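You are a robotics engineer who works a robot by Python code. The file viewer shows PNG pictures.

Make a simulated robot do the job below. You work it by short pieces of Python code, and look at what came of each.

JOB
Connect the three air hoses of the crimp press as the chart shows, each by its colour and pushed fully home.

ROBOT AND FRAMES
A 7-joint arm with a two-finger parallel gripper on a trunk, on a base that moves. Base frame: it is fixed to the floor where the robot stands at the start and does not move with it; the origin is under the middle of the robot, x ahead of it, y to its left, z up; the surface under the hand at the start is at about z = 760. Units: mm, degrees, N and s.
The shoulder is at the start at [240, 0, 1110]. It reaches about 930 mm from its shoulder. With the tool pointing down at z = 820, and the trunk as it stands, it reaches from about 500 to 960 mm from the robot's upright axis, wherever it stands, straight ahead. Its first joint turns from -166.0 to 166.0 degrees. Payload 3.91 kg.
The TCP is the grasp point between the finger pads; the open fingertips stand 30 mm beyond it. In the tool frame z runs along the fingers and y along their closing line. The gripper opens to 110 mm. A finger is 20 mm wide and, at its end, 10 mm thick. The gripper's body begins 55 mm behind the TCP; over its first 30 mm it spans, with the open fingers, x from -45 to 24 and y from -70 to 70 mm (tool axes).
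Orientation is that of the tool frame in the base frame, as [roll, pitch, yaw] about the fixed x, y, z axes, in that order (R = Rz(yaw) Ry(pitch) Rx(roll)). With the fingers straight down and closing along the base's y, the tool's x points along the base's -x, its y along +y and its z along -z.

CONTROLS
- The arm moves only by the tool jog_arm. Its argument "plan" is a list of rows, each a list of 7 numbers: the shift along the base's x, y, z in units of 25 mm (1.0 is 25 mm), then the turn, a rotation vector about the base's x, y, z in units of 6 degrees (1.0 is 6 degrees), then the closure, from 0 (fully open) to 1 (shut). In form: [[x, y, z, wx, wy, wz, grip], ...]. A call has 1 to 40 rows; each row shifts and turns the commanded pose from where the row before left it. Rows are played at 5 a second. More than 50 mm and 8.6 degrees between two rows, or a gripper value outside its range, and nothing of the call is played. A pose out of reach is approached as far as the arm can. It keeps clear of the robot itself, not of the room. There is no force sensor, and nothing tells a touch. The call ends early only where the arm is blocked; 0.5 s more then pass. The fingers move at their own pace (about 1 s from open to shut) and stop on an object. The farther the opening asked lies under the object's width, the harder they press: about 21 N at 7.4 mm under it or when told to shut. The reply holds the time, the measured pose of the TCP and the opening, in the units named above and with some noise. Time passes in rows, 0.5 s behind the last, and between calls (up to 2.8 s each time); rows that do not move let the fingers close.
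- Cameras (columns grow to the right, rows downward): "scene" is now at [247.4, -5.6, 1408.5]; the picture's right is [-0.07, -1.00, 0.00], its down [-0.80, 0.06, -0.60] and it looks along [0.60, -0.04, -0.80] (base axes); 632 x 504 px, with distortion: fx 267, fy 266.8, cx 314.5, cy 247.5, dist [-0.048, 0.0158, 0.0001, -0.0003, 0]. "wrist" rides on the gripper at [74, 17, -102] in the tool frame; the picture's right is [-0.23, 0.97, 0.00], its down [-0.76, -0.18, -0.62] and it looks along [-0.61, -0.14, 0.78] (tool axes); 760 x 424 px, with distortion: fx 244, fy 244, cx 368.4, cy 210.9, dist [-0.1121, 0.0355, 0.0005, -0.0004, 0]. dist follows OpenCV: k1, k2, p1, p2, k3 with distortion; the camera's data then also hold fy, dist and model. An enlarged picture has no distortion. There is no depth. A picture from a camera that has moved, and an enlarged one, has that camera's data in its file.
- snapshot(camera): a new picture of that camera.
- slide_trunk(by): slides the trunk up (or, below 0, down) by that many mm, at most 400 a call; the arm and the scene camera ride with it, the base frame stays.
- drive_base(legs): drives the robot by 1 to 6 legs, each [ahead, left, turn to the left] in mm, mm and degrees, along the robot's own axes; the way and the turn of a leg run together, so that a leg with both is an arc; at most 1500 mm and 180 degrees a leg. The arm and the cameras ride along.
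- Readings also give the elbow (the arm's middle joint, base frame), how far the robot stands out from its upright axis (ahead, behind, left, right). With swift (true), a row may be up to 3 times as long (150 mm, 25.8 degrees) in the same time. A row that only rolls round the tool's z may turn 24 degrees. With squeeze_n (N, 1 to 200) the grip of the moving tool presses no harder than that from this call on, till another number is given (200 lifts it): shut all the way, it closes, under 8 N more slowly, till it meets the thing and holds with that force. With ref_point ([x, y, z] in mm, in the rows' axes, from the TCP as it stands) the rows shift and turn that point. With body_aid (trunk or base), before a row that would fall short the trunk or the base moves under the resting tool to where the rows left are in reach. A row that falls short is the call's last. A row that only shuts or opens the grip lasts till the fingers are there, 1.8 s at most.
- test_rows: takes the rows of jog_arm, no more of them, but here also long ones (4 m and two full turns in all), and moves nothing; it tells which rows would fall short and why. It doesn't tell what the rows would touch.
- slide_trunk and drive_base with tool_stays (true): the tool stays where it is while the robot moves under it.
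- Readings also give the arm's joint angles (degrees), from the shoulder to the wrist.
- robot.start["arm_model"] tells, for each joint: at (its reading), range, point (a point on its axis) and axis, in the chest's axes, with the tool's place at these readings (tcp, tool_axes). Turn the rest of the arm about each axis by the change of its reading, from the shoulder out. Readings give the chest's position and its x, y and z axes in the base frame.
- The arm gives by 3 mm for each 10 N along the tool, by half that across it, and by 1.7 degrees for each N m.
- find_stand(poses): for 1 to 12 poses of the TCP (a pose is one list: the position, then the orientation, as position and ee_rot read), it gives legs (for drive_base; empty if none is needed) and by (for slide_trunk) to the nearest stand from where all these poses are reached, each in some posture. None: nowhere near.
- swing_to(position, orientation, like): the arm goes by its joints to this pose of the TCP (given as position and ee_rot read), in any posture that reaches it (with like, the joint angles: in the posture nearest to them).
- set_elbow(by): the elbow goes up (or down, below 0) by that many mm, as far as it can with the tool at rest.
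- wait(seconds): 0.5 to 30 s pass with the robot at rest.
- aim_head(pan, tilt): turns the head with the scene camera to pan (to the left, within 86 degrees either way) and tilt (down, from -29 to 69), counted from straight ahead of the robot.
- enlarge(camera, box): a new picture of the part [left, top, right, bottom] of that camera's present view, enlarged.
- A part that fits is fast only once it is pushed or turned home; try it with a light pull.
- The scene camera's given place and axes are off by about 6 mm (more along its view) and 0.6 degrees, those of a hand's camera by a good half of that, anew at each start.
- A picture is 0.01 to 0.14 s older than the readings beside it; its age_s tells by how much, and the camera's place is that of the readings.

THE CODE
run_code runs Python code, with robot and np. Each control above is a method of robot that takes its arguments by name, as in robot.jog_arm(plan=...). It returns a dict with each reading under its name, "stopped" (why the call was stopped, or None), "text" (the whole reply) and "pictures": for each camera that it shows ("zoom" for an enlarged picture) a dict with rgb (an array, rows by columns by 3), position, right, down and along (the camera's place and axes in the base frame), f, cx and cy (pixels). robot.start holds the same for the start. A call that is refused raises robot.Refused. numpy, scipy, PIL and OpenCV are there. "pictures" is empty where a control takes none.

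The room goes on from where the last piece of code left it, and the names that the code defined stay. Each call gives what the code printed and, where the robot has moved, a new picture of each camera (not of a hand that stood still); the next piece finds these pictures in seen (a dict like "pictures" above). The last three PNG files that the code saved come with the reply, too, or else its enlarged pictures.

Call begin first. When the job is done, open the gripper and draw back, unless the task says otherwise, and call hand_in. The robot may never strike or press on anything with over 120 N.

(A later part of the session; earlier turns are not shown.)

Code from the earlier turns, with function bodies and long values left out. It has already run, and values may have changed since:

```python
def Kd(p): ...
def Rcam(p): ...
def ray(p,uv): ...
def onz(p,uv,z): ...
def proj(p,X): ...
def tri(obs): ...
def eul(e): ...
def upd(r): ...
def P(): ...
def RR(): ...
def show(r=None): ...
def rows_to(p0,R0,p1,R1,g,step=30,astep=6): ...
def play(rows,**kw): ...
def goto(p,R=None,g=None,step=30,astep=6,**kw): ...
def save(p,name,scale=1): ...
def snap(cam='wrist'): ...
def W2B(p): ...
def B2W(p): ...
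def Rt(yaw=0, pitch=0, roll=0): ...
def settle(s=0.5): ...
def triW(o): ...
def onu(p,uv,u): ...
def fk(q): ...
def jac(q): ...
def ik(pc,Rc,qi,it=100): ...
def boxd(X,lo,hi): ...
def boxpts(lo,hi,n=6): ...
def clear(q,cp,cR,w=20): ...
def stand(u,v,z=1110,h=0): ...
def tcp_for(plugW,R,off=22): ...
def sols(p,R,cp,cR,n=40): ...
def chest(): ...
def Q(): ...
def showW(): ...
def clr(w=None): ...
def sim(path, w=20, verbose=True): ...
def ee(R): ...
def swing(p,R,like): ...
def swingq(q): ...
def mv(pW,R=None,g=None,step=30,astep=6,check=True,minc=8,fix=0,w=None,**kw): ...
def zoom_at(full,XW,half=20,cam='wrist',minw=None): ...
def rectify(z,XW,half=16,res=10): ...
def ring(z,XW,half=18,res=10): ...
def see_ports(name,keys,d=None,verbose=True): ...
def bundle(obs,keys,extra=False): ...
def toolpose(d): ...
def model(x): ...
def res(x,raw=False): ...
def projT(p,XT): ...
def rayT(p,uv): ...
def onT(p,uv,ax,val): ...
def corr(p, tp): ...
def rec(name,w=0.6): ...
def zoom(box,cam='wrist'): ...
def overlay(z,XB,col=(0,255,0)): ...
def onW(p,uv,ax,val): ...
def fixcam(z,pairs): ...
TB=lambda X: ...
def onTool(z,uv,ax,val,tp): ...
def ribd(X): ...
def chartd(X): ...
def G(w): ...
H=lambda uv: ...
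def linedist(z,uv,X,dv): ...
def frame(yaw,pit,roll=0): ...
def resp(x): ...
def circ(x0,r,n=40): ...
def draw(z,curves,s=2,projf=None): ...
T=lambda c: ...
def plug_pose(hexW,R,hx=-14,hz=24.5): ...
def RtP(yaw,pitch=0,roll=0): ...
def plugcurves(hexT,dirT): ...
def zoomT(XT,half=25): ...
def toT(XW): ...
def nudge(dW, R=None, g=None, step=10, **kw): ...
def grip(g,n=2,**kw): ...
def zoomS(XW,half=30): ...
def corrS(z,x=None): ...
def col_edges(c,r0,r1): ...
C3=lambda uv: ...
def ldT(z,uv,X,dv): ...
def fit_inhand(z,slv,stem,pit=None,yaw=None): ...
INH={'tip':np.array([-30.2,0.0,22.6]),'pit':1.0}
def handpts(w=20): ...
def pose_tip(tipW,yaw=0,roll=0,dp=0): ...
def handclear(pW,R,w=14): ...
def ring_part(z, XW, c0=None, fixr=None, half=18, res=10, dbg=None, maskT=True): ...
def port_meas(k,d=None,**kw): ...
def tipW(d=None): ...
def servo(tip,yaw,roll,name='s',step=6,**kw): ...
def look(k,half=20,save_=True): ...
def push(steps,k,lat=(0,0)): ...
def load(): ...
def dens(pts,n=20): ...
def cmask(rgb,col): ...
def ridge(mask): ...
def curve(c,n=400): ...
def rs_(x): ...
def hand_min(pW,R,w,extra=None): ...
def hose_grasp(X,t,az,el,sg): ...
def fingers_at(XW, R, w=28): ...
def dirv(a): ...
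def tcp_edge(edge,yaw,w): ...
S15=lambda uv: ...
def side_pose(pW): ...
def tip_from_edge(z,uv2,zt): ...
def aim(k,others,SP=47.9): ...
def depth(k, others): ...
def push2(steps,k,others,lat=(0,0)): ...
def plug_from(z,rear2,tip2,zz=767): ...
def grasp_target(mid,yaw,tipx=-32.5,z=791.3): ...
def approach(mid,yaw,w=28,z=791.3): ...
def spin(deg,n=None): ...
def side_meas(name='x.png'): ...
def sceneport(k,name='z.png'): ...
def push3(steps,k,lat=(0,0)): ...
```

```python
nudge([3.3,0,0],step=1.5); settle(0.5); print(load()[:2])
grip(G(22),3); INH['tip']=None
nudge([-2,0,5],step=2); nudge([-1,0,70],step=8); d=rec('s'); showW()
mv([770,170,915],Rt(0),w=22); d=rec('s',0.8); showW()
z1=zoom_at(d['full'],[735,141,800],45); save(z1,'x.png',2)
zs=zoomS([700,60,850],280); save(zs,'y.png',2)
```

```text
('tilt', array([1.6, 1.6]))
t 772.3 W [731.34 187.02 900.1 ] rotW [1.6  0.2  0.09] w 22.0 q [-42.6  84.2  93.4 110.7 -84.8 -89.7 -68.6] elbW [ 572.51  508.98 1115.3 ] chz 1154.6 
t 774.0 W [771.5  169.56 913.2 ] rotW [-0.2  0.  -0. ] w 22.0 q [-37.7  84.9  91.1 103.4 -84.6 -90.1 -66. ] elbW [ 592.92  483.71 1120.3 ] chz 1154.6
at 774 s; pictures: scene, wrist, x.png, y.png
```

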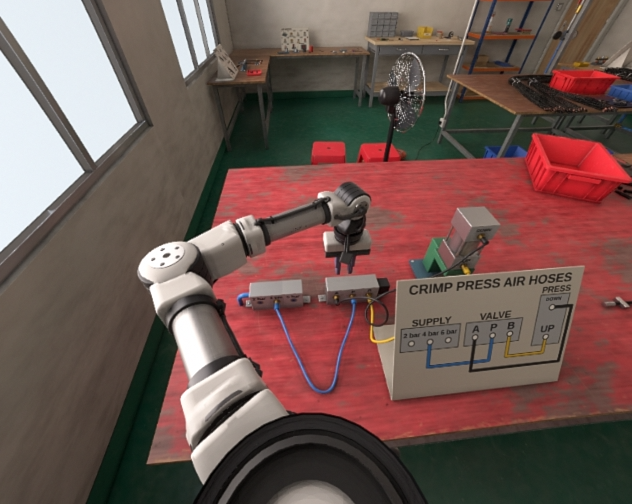

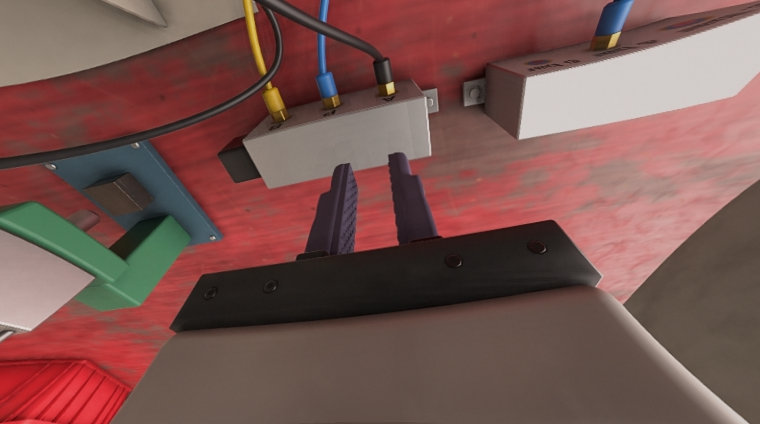

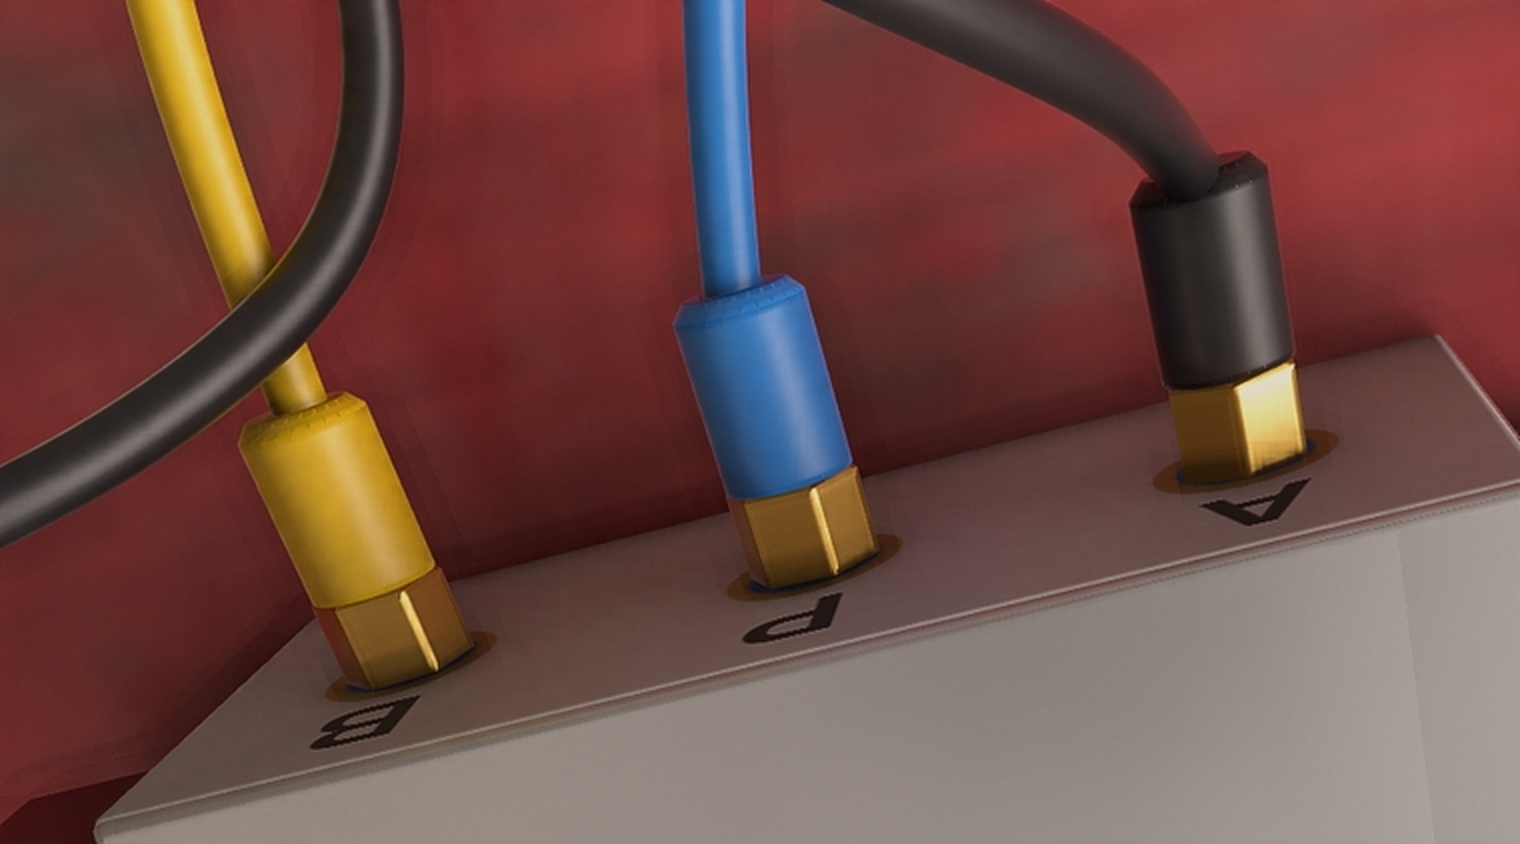

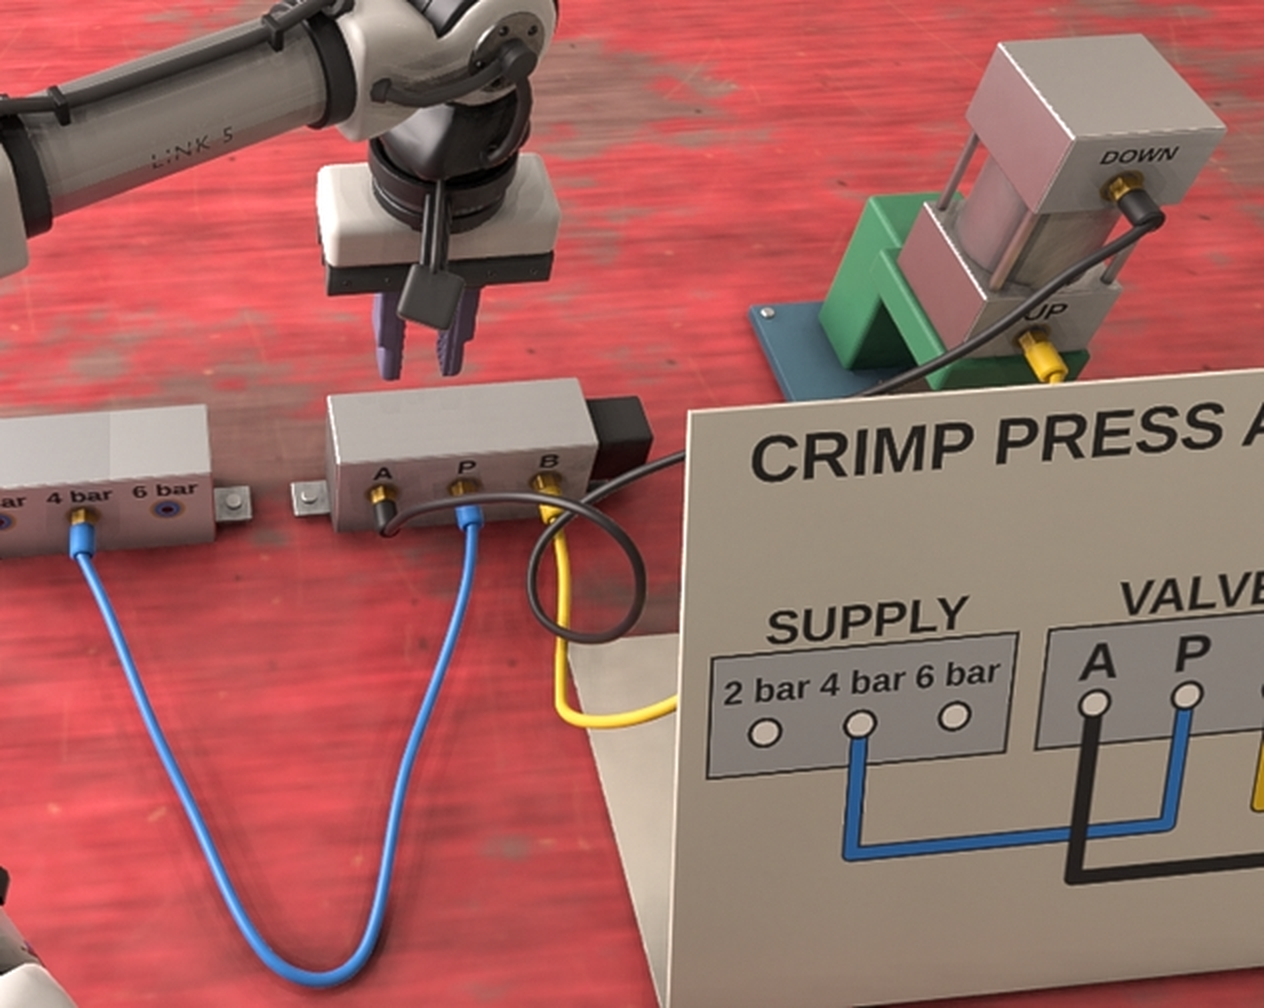

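```python
mv([770,370,915],Rt(0),w=22); d=rec('s',0.8)
z1=zoom_at(d['full'],[735,360,800],45); save(z1,'x.png',2)
mv([770,150,1050],Rt(0),w=22); mv([770,-20,1130],Rt(0),w=22); mv([765,-150,1130],Rt(0),w=22); d=rec('s',0.8); showW()
z1=zoom_at(d['full'],[735,-160,975],45); save(z1,'y.png',2)
```

```text
t 783.0 W [ 765.29 -150.98 1128.1 ] rotW [-0.1 -0.2  0.1] w 22.0 q [  15.5  103.8   83.9   52.5  -97.4 -102.9  -69.8] elbW [ 612.49  166.93 1245.8 ] chz 1158.3
at 783 s; pictures: scene, wrist, x.png, y.png
```

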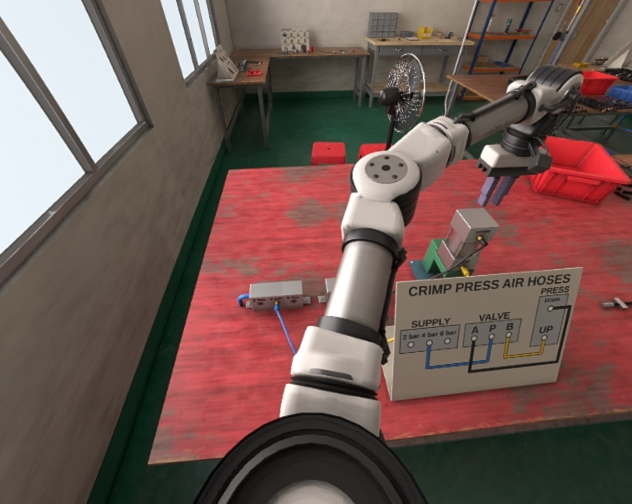

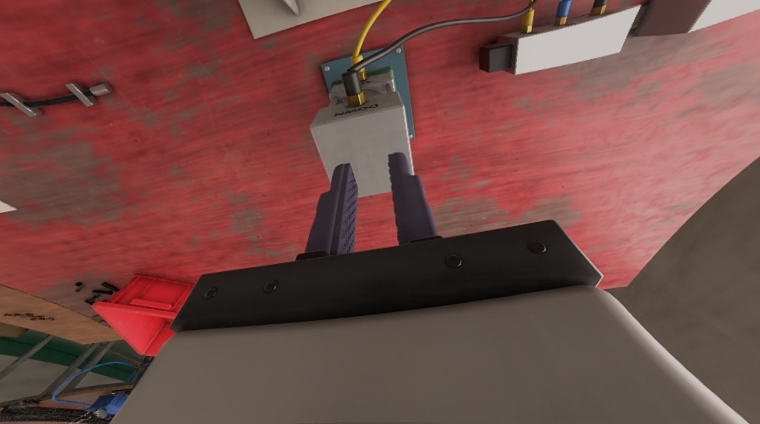

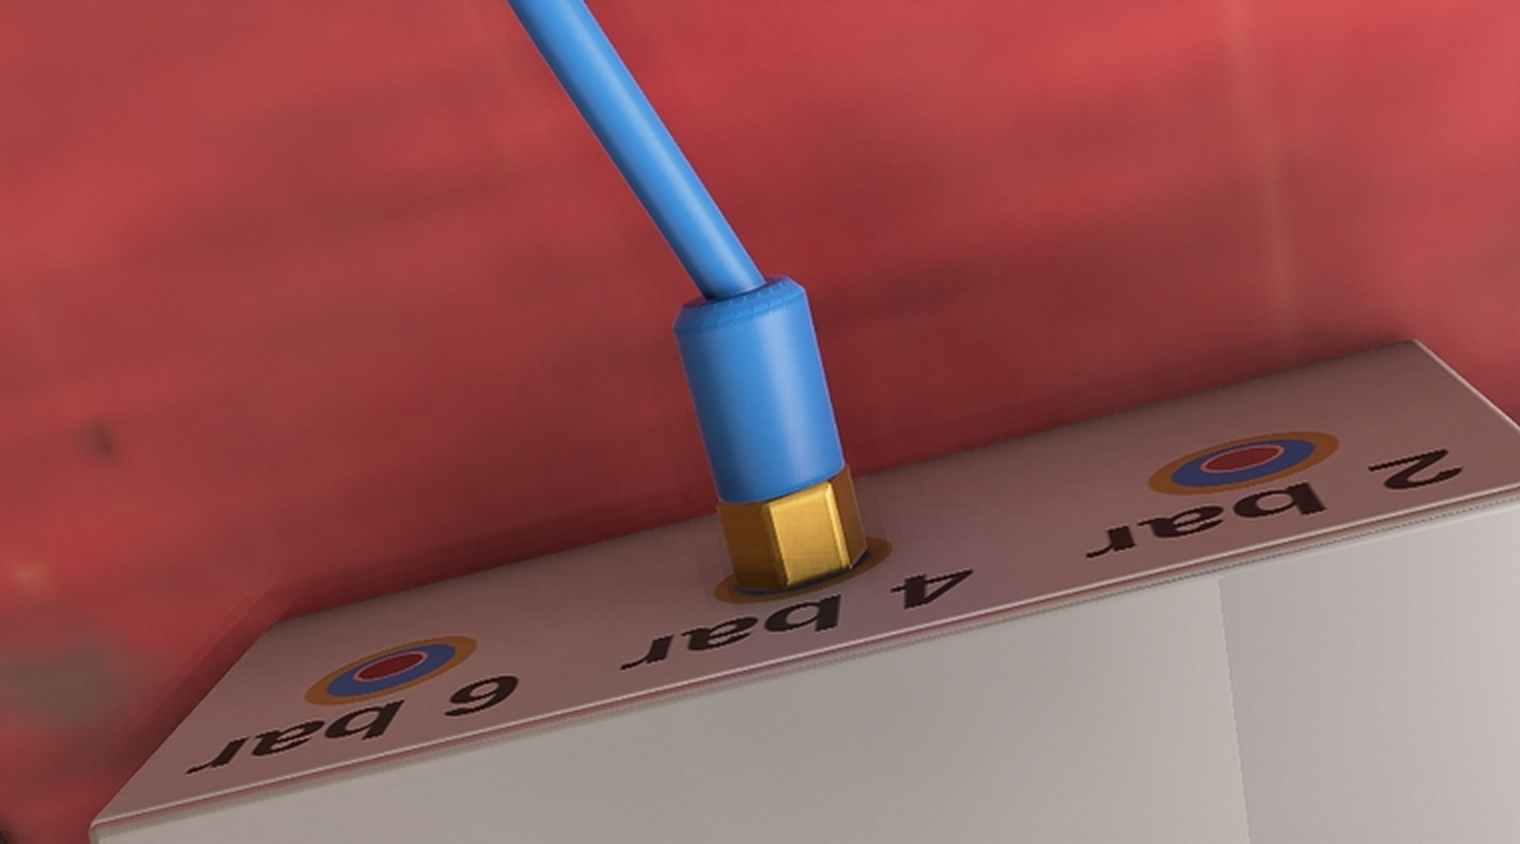

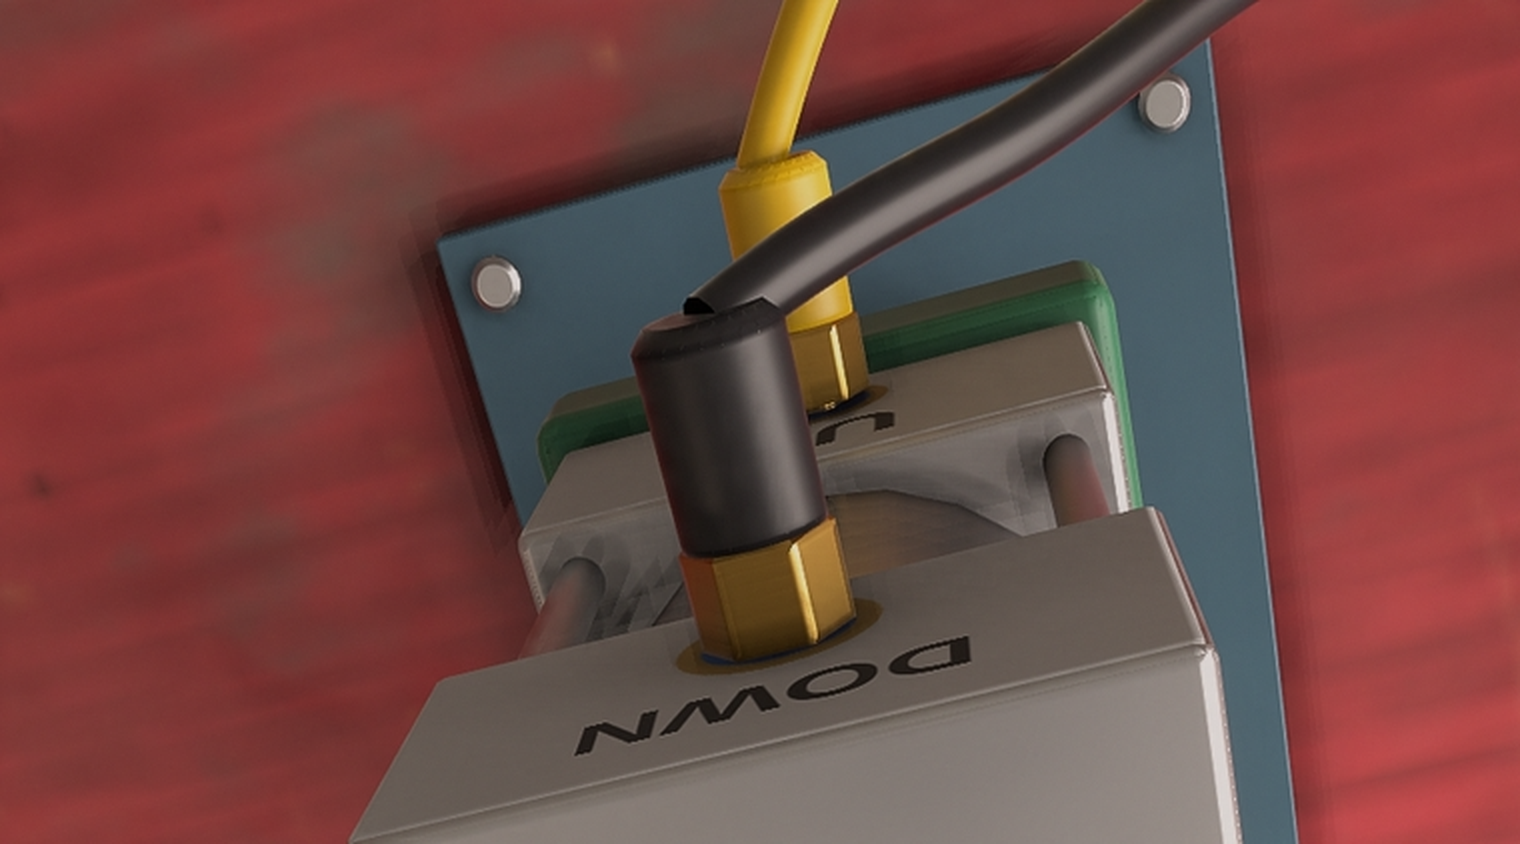

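```python
mv([760,0,1150],Rt(0,10),w=22); mv([730,250,1150],Rt(0,18),w=22); mv([690,470,1130],Rt(0,18),g=0.0,w=110)
settle(3); d=rec('s'); showW()
zs=zoomS([660,40,850],400); save(zs,'x.png',2)
zs=zoomS([550,-115,890],190); save(zs,'y.png',2)
```

```text
t 792.5 W [ 694.19  470.22 1129.1 ] rotW [-18.1    0.29   0.19] w 110.0 q [-85.5  93.4  64.  119.7 -95.3 -96.2 -35.6] elbW [ 347.94  651.34 1186.9 ] chz 1151.3
at 792 s; pictures: scene, wrist, x.png, y.png
```

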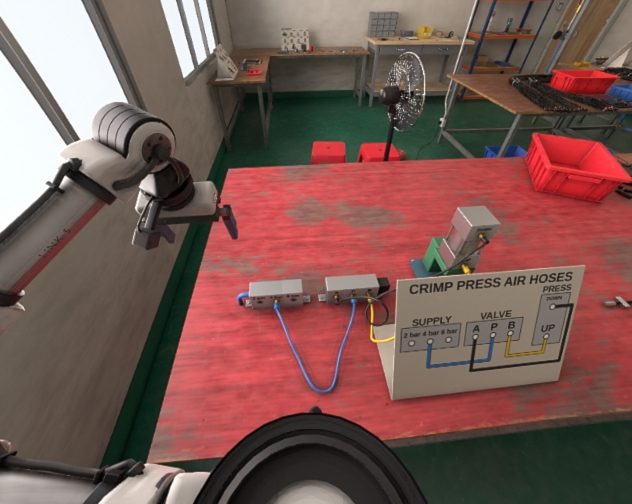

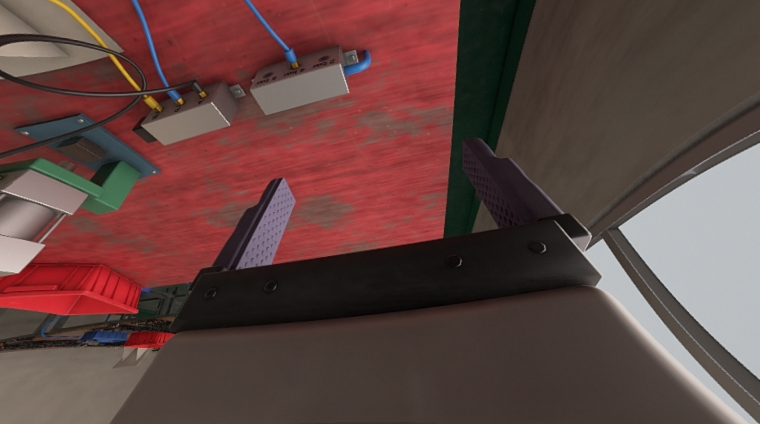

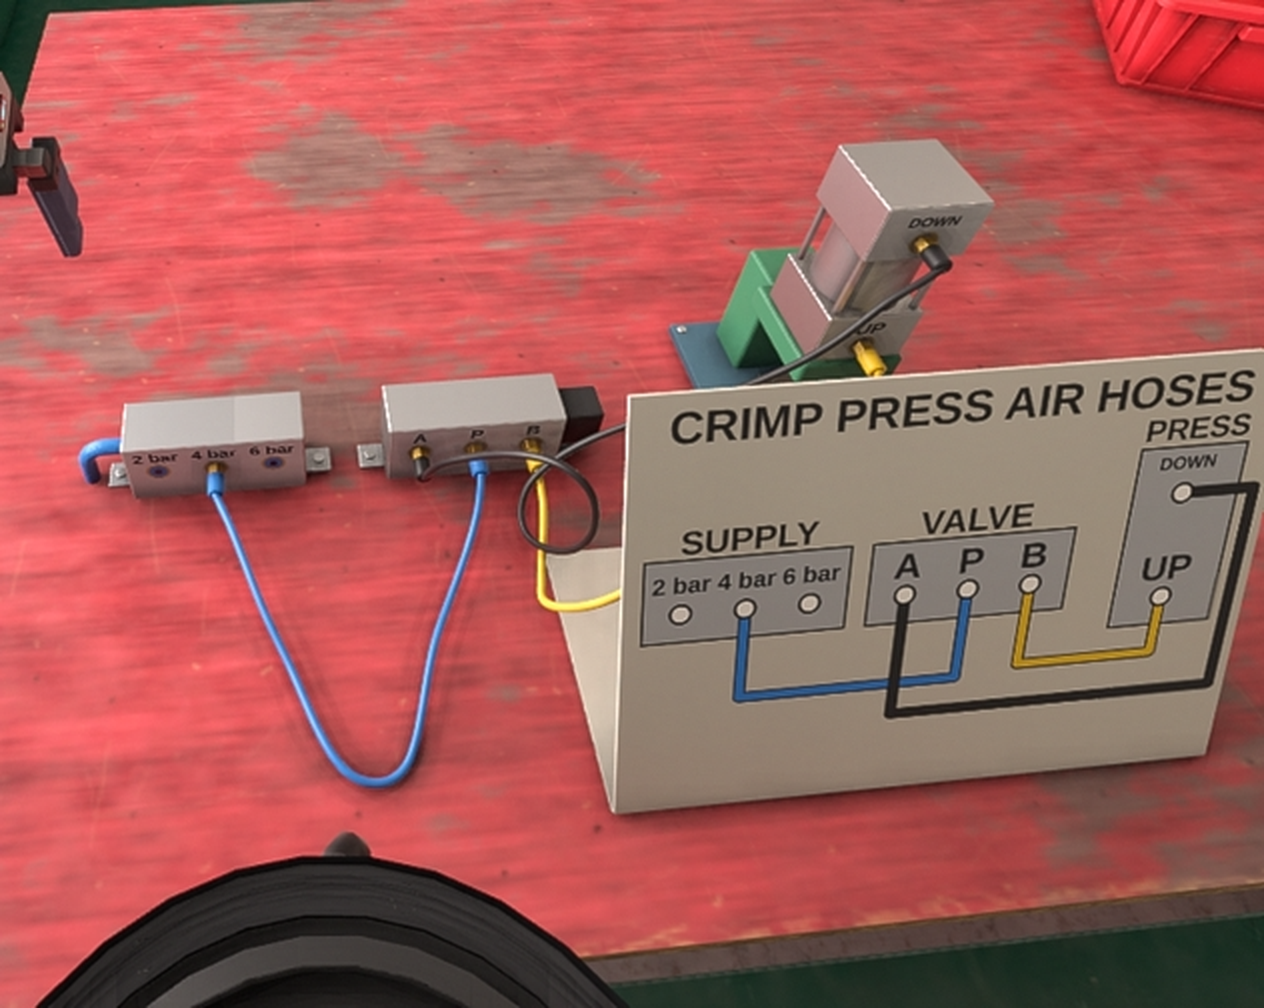

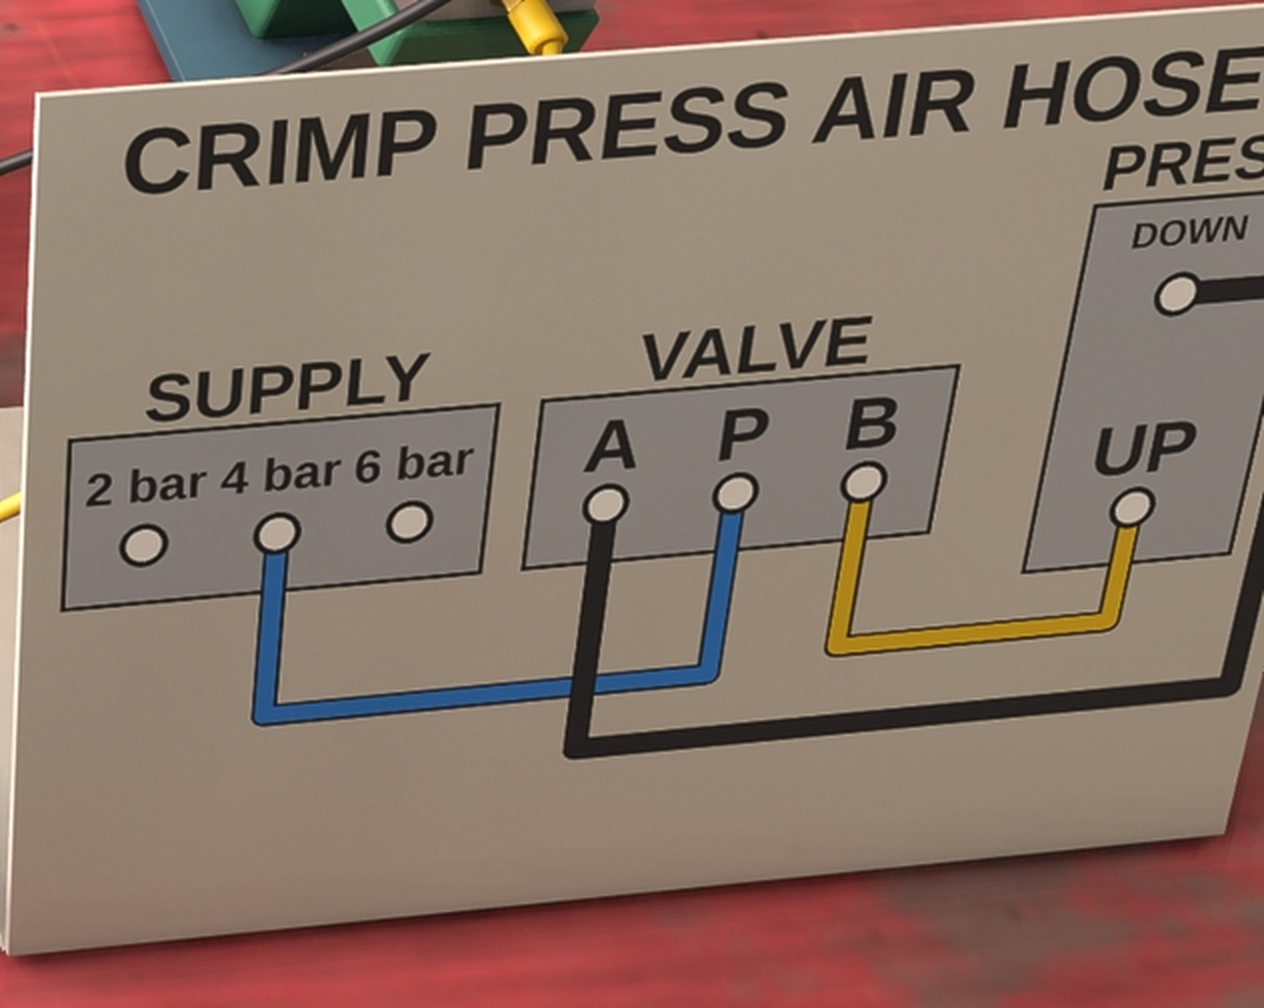

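Request:
hand_in()

```text
Handed in.
```

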